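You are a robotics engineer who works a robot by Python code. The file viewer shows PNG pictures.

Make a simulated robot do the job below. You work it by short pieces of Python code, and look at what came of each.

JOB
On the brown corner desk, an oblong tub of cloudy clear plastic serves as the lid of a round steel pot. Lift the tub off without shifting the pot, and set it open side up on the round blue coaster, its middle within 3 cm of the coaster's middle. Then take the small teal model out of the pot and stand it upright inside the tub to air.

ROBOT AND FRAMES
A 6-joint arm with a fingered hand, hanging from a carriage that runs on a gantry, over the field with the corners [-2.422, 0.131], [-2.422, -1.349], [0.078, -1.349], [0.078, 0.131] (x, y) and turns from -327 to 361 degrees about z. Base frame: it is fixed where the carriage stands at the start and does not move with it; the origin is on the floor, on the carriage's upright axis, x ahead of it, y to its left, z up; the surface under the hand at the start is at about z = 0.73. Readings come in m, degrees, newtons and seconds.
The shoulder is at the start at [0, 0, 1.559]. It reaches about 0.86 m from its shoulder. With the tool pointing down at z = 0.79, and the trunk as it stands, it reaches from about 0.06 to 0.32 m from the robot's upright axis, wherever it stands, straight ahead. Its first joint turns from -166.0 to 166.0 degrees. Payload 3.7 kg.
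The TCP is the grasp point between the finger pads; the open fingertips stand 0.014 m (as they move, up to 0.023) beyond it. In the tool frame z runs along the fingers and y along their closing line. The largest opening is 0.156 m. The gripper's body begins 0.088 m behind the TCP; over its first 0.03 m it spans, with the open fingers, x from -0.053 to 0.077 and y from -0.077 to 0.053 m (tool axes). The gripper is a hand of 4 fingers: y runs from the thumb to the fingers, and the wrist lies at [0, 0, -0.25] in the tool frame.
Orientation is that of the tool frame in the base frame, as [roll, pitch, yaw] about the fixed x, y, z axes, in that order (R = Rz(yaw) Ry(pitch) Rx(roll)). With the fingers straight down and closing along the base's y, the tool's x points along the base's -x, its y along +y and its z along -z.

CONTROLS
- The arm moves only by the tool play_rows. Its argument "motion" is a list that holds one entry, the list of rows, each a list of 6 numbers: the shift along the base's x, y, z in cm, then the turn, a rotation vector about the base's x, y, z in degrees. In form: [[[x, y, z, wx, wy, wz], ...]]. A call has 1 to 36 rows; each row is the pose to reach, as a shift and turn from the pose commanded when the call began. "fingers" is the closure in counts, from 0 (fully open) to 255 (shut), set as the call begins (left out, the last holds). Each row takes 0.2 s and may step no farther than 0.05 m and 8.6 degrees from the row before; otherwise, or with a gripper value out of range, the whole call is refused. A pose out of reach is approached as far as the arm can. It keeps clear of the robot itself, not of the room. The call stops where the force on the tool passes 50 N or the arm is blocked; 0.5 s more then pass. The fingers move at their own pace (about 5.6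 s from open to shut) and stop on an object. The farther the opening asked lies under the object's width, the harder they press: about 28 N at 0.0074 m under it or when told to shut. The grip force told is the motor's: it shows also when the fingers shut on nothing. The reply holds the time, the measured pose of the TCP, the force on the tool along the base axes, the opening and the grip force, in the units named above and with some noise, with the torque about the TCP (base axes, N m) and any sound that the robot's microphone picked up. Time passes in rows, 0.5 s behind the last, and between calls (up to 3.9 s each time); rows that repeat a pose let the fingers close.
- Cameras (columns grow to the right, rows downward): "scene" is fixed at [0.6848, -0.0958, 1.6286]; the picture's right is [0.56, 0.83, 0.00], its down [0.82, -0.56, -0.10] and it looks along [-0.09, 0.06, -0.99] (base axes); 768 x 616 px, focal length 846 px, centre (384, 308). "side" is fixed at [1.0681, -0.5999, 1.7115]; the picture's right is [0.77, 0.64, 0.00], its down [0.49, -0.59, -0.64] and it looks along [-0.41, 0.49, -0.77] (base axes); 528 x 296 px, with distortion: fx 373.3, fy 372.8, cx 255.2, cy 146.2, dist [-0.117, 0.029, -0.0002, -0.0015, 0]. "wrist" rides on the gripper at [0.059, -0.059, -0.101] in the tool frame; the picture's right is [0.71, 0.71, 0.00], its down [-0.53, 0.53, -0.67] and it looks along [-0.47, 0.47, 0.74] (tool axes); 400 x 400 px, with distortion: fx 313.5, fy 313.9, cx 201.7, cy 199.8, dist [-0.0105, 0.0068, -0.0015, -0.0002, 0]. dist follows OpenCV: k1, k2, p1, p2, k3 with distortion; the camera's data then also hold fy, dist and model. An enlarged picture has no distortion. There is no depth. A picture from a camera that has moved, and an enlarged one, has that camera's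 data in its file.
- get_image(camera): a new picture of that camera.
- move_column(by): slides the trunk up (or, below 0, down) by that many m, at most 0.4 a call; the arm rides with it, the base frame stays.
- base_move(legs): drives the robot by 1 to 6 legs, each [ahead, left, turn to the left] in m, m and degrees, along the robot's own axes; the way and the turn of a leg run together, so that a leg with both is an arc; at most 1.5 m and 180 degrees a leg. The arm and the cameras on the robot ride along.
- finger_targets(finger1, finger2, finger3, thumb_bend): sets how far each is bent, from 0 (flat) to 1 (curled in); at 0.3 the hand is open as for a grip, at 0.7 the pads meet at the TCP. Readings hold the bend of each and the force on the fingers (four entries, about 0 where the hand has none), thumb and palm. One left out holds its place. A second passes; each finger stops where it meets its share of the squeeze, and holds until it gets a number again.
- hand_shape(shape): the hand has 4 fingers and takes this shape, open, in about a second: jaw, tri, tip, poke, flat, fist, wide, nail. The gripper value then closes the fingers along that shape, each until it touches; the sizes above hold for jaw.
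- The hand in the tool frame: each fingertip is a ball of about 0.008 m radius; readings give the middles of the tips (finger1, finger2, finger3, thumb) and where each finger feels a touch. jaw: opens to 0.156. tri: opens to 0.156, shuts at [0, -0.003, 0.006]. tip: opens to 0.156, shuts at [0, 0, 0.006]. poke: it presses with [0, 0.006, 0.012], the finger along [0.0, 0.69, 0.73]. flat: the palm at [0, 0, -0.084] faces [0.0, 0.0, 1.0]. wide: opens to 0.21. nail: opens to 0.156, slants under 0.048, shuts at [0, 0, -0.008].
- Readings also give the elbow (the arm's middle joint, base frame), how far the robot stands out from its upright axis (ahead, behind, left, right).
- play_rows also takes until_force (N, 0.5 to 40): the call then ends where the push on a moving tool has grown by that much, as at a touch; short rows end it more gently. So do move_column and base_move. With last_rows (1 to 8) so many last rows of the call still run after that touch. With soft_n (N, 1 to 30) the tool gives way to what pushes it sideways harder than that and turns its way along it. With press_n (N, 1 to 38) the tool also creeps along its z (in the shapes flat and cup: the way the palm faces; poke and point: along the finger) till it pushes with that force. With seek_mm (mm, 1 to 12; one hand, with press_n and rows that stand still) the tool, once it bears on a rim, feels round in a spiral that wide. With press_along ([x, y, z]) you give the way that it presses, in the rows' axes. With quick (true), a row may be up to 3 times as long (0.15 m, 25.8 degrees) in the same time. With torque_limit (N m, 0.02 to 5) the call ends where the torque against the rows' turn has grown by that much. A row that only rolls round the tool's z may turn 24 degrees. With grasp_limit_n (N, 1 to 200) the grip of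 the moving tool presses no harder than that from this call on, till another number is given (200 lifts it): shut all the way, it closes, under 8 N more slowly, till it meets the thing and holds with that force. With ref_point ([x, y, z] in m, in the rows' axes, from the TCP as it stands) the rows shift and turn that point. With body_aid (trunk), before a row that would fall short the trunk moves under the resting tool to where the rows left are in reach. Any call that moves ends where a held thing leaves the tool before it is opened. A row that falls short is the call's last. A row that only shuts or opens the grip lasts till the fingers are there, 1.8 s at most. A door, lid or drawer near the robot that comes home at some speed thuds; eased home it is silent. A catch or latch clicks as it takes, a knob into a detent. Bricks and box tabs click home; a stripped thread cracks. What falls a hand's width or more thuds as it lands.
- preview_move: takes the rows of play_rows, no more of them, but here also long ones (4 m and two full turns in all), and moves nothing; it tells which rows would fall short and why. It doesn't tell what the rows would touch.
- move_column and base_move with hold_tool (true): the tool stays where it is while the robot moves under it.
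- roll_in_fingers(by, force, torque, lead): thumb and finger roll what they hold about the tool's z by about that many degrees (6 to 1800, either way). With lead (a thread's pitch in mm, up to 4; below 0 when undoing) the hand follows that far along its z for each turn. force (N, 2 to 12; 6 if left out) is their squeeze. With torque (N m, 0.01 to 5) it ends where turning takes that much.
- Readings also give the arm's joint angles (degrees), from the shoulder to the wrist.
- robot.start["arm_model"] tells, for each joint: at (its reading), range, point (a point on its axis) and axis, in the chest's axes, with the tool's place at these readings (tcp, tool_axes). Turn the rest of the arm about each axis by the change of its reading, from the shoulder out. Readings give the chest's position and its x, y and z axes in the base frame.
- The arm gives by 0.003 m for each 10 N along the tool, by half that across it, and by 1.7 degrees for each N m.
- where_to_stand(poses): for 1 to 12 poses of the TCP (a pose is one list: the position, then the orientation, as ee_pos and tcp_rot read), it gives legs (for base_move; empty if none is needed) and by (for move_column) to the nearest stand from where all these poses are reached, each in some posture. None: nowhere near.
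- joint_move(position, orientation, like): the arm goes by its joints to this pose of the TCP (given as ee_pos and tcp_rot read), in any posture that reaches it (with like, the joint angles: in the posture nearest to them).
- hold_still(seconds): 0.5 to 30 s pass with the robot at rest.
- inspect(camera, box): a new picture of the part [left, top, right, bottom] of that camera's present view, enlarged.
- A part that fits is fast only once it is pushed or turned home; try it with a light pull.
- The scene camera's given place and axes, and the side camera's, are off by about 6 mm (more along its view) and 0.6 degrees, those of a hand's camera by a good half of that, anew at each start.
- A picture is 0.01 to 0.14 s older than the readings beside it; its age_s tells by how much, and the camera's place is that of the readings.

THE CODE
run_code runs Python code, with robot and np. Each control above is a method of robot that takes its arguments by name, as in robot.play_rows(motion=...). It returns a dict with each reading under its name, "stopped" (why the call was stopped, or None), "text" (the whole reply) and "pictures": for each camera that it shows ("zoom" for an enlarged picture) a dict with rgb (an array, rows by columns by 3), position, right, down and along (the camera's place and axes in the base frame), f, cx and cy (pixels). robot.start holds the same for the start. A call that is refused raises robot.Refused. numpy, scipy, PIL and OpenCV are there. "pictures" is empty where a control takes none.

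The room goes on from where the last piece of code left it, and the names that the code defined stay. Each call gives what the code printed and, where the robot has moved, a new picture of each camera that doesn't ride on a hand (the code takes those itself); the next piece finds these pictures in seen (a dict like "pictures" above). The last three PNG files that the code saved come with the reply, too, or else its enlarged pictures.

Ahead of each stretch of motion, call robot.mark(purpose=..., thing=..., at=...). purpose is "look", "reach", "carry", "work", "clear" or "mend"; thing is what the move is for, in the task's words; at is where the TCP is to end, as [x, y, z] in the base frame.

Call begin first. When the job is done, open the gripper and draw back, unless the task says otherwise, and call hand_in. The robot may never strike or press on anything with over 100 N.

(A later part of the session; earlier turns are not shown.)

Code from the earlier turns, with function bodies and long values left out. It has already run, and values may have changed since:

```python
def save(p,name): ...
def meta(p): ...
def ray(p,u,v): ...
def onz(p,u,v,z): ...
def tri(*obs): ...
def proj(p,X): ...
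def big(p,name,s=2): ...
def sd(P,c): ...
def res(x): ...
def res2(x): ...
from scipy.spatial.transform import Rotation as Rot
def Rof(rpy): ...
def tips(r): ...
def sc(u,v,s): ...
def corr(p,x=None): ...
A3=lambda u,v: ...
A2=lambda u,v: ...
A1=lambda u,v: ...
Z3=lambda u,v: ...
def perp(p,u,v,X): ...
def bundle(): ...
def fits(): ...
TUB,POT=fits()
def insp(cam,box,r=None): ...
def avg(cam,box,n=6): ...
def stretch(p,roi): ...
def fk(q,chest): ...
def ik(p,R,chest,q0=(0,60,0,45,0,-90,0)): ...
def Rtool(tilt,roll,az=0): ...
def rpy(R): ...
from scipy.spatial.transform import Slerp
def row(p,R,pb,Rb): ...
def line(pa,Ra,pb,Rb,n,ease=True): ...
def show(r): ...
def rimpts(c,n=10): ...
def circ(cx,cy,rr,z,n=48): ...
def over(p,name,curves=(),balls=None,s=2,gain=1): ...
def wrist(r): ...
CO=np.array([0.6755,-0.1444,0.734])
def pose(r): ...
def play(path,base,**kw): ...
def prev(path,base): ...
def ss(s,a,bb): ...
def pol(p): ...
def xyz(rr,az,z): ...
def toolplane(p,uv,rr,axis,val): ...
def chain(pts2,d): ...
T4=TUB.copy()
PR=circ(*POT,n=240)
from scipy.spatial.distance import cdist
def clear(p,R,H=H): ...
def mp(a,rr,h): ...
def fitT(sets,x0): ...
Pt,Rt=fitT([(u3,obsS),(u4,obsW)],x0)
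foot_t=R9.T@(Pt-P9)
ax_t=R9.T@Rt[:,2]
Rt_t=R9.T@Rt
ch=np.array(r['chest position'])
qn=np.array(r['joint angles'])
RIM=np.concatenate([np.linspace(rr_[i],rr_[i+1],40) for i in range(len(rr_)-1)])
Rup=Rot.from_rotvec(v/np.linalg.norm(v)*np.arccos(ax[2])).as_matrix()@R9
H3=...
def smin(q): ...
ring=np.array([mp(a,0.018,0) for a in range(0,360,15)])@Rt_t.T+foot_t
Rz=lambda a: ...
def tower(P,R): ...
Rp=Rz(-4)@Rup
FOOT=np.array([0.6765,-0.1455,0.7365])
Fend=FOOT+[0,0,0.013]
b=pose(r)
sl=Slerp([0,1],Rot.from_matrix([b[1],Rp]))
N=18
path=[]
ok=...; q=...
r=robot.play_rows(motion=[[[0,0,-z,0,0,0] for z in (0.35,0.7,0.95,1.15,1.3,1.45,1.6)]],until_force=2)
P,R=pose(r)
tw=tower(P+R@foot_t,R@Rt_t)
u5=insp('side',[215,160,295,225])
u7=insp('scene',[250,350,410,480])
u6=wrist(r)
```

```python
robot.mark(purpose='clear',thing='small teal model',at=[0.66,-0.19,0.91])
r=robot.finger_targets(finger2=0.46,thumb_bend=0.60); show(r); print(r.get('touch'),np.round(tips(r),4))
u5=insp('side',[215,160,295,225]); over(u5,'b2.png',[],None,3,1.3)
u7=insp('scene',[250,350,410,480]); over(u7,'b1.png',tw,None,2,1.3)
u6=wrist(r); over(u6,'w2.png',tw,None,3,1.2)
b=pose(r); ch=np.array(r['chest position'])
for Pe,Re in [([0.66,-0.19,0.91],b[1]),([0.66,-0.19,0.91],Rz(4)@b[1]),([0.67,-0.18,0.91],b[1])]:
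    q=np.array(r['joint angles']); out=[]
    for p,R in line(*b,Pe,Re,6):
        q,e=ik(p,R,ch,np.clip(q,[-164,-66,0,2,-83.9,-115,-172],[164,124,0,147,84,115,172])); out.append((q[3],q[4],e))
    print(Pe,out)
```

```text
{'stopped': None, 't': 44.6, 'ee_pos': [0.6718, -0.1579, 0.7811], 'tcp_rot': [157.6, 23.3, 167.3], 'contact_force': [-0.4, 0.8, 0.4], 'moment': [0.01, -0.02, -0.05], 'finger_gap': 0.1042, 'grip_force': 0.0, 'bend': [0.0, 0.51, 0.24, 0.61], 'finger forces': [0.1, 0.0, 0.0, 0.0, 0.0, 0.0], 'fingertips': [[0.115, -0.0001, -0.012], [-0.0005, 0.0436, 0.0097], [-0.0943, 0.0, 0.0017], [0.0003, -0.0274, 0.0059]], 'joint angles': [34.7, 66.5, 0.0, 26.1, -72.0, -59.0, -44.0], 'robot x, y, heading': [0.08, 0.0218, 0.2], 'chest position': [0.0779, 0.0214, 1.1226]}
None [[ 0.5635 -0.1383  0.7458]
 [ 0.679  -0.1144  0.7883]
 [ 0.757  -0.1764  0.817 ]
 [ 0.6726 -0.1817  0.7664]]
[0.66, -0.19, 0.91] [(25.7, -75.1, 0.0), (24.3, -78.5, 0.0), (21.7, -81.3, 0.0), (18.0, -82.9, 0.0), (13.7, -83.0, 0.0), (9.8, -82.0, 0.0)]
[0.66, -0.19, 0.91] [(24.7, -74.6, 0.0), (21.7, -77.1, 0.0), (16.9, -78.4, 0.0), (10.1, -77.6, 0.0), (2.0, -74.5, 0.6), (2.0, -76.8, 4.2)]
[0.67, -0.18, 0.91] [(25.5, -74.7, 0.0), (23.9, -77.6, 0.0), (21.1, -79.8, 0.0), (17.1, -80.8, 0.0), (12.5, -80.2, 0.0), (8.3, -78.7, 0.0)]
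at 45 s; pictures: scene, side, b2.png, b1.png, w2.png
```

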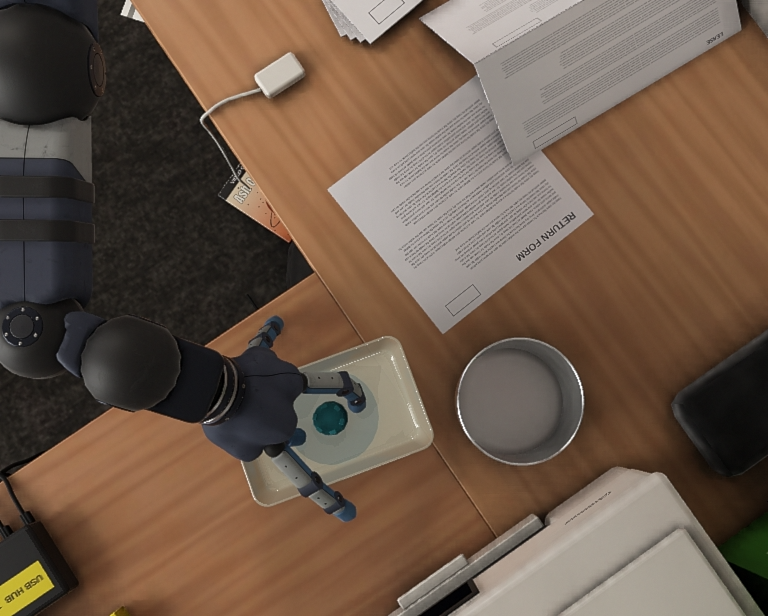

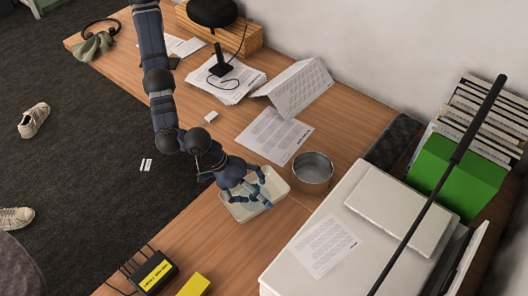

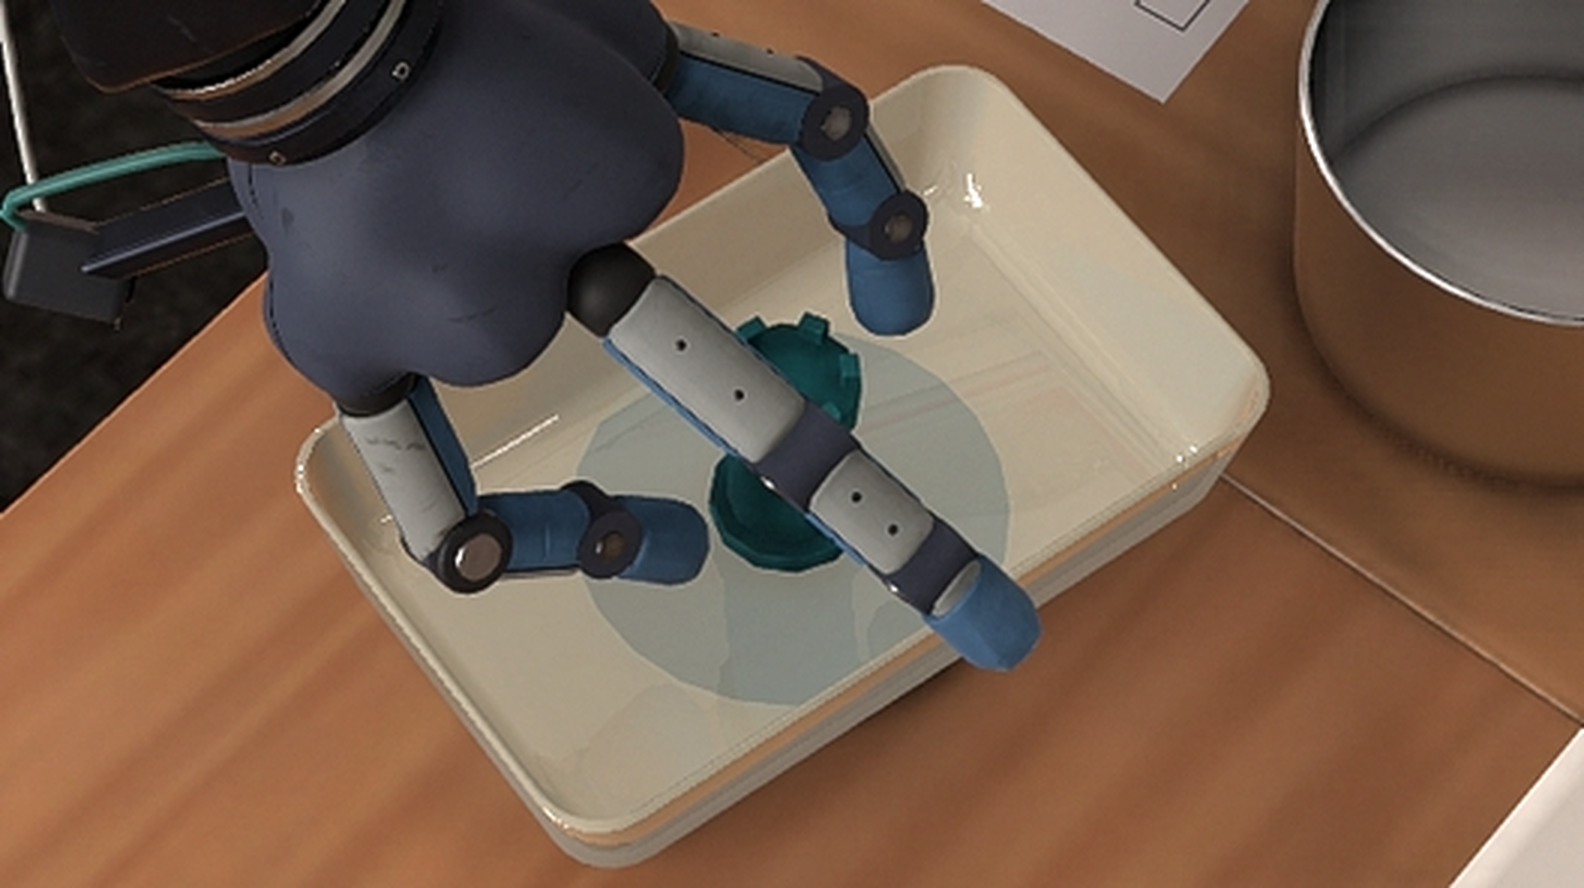

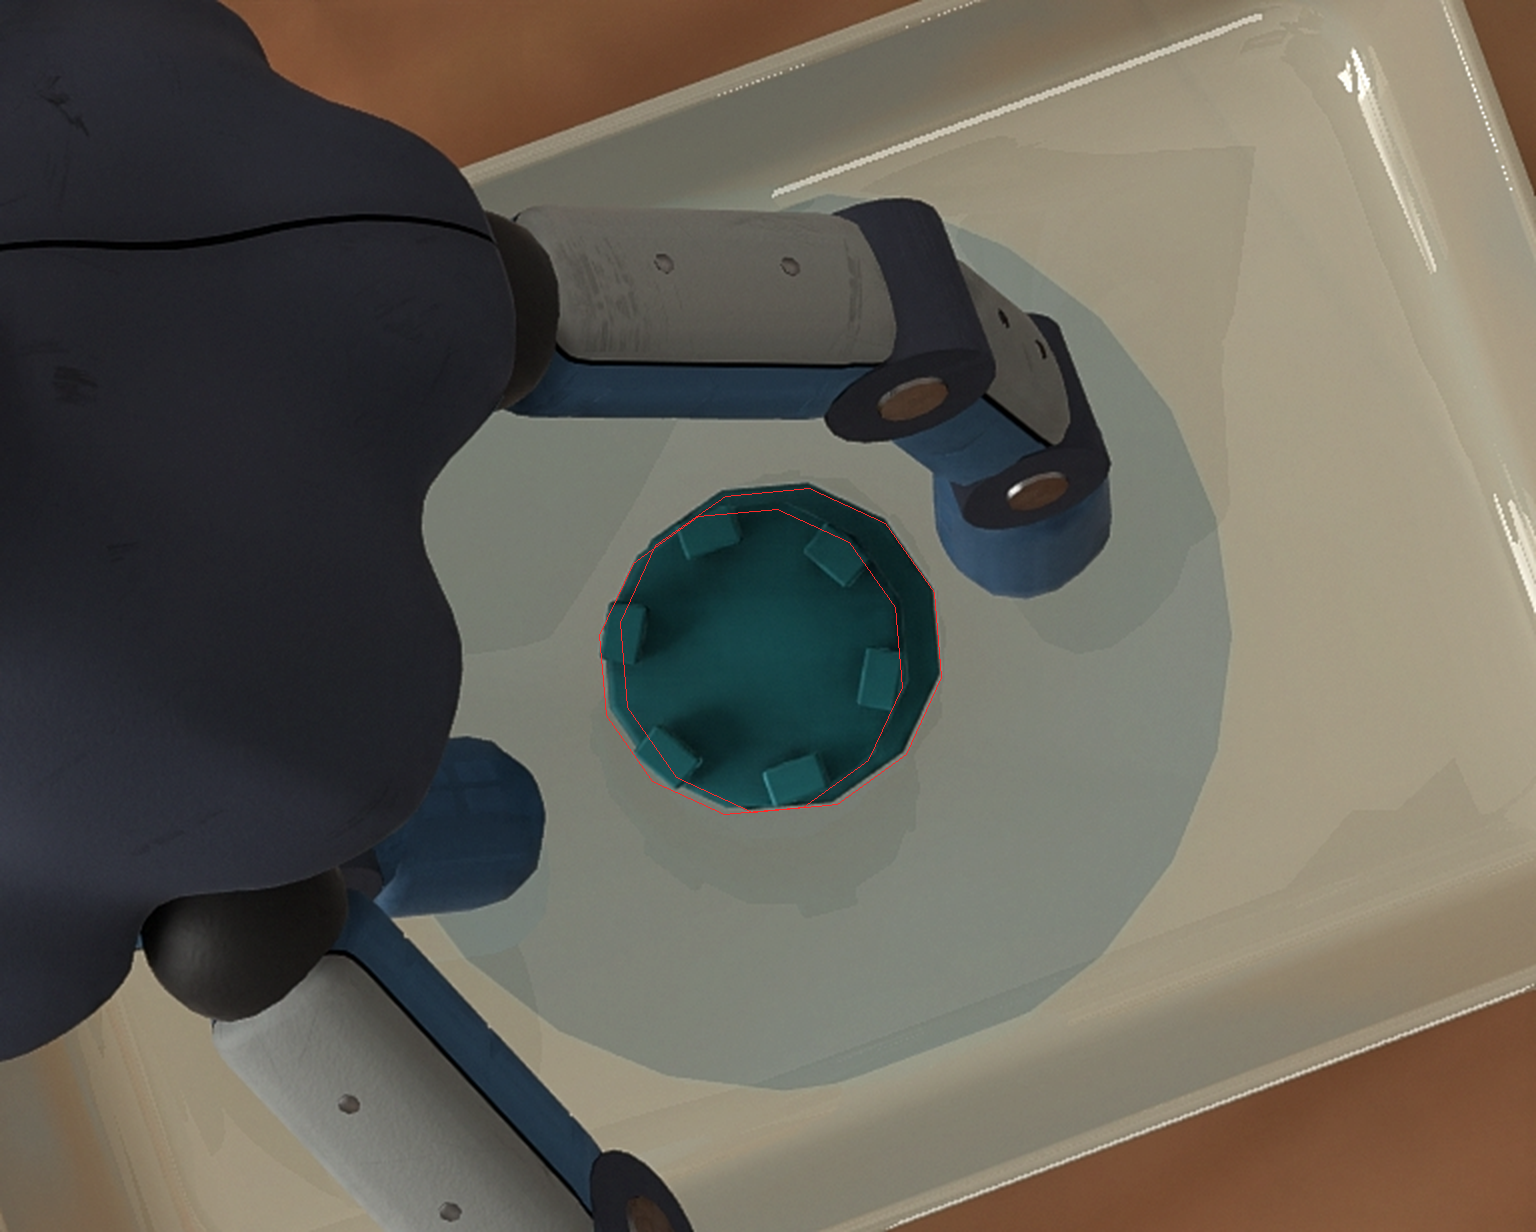

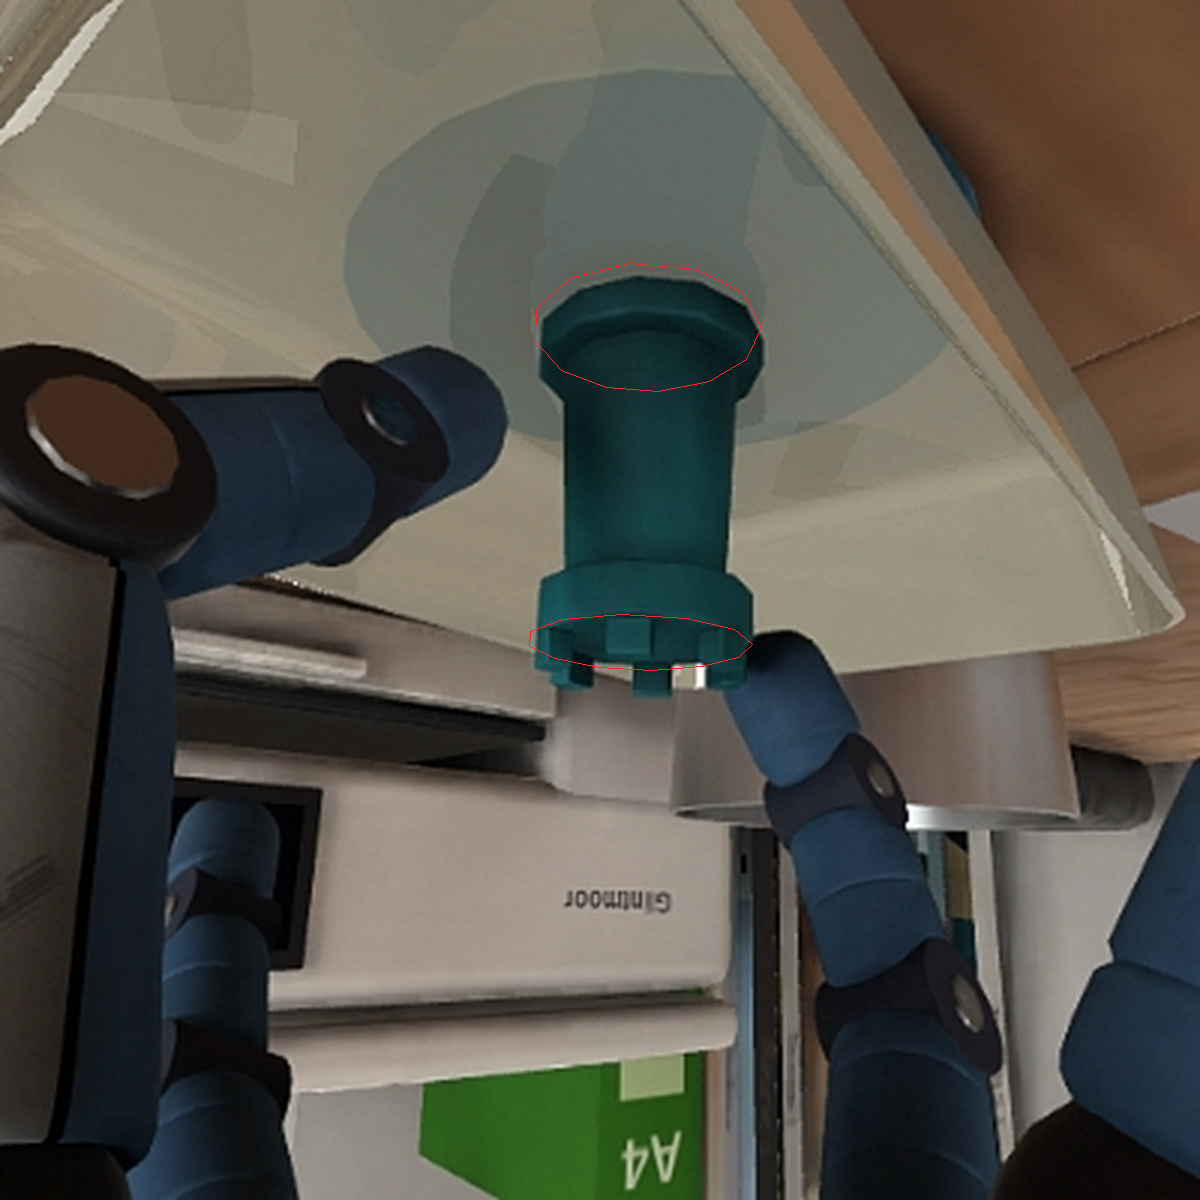

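```python
robot.mark(purpose='clear',thing='small teal model',at=[0.672,-0.158,0.961])
r=robot.move_column(by=0.18); show(r)
cur3=[rimpts(T4),circ(*POT),circ(CO[0],CO[1],0.05,CO[2])]
e1=insp('side',[205,135,345,235]); over(e1,'b2.png',cur3+tw,None,3,1.2)
e2=insp('scene',[200,300,620,530]); over(e2,'b1.png',cur3+tw,None,2,1.2)
print('tub outline centre from coaster centre',np.linalg.norm(T4[:2]-CO[:2]))
```

```text
{'stopped': None, 't': 47.2, 'ee_pos': [0.6722, -0.157, 0.9607], 'tcp_rot': [157.6, 23.3, 167.3], 'contact_force': [0.2, -0.1, 0.9], 'moment': [-0.01, 0.0, -0.01], 'finger_gap': 0.1045, 'grip_force': 0.1, 'bend': [0.0, 0.46, 0.24, 0.6], 'finger forces': [0.0, 0.0, 0.1, 0.0, 0.0, 0.1], 'fingertips': [[0.115, -0.0001, -0.012], [-0.0007, 0.0536, 0.0066], [-0.0943, 0.0, 0.0017], [0.0003, -0.0274, 0.0059]], 'joint angles': [34.8, 66.3, 0.0, 26.5, -72.5, -59.1, -43.5], 'robot x, y, heading': [0.08, 0.0218, 0.2], 'chest position': [0.0781, 0.0202, 1.3028]}
tub outline centre from coaster centre 0.0018681541692269516
at 47 s; pictures: scene, side, b2.png, b1.png
```

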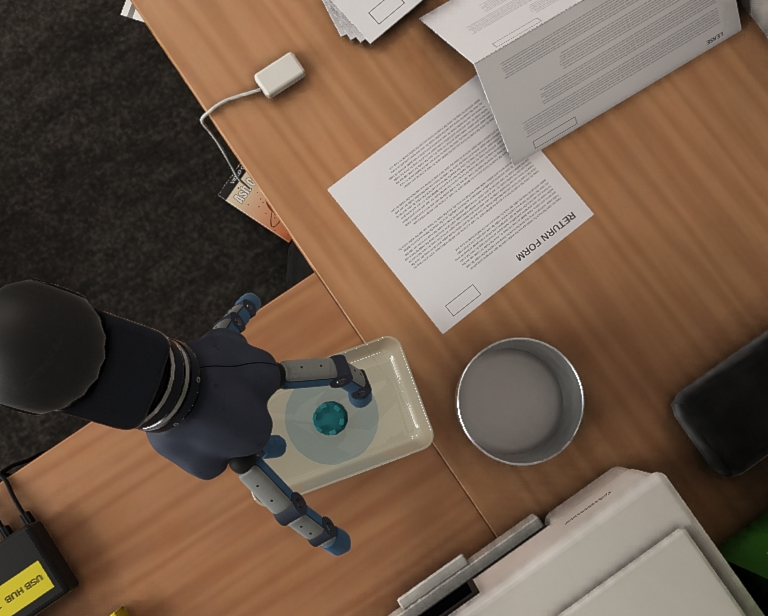

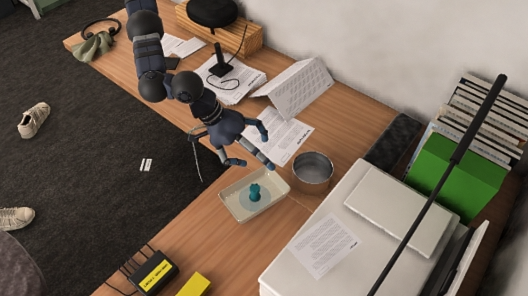

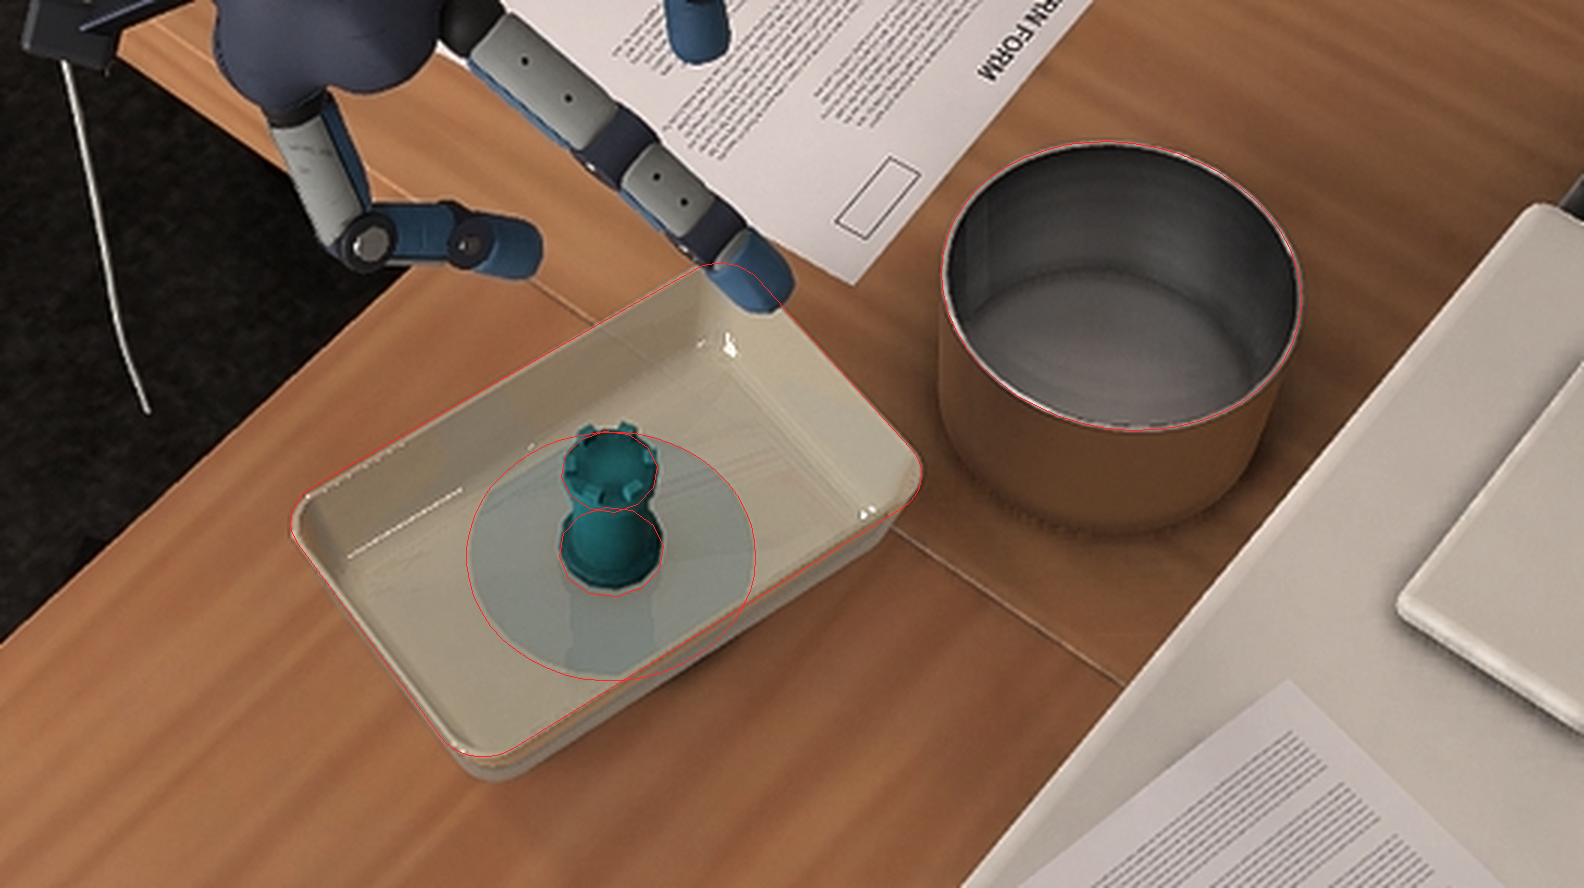

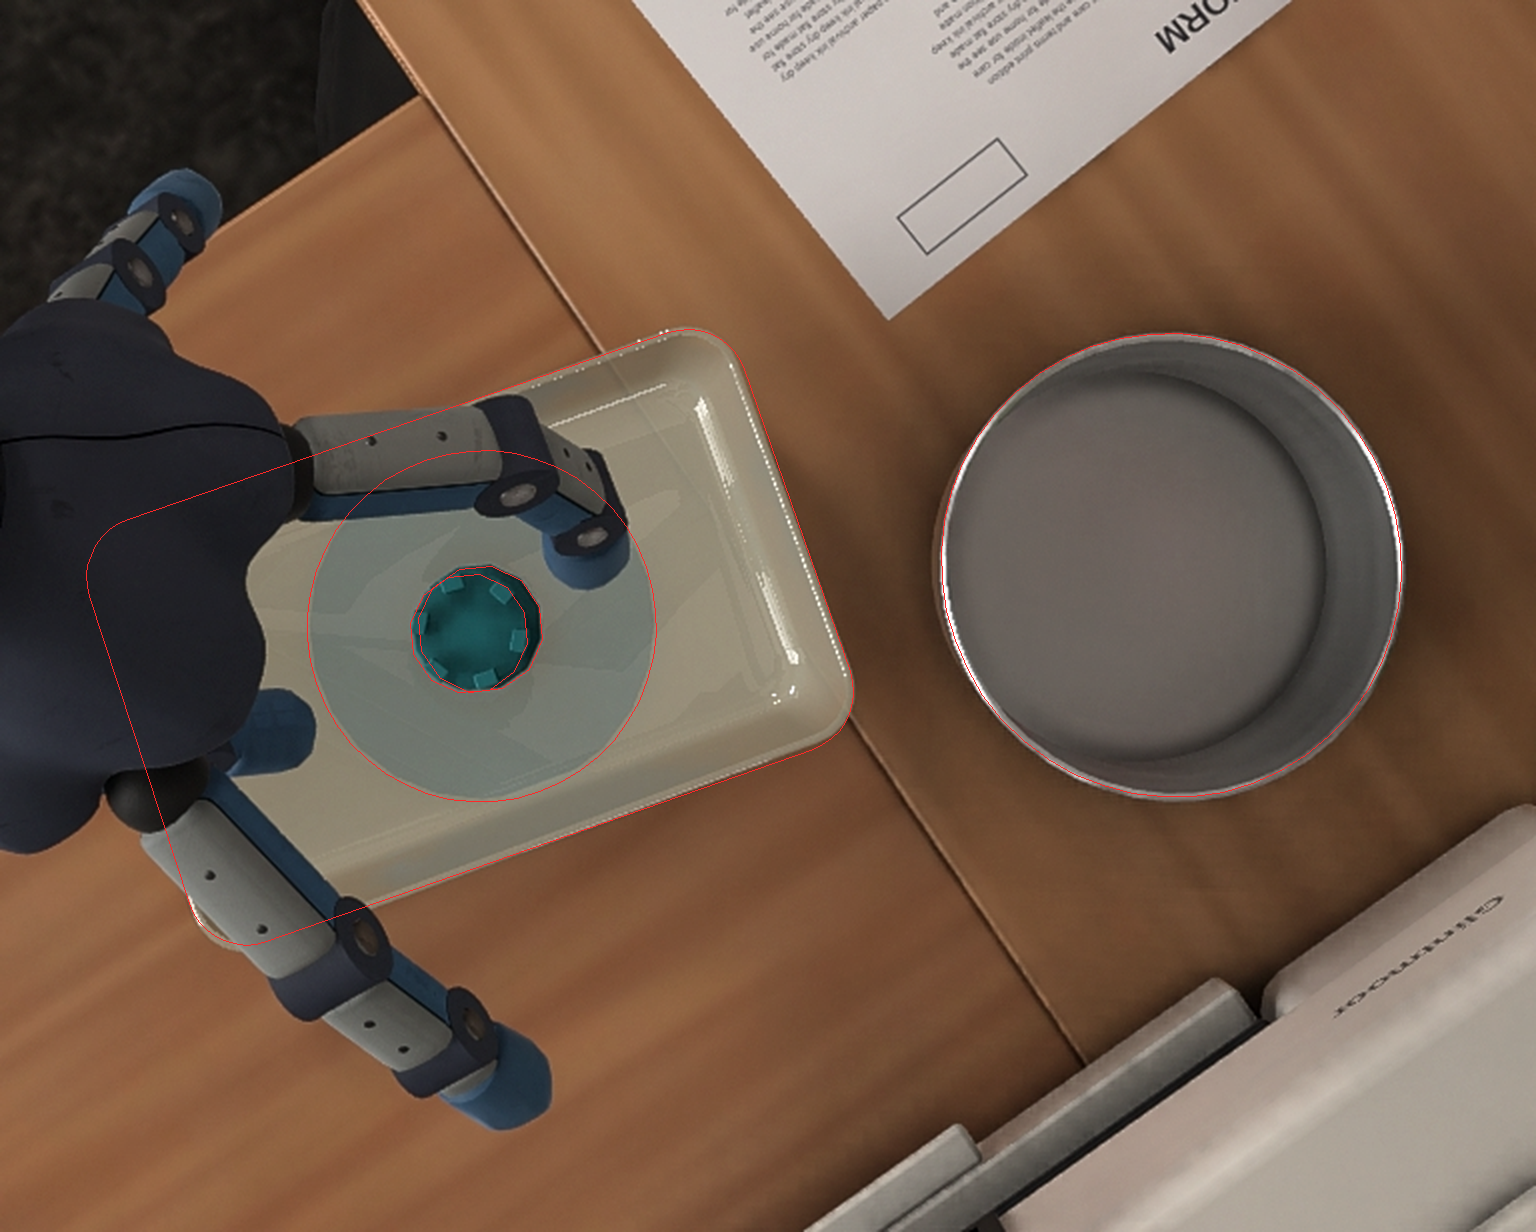

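Request:
hand_in()

```text
Handed in.
```

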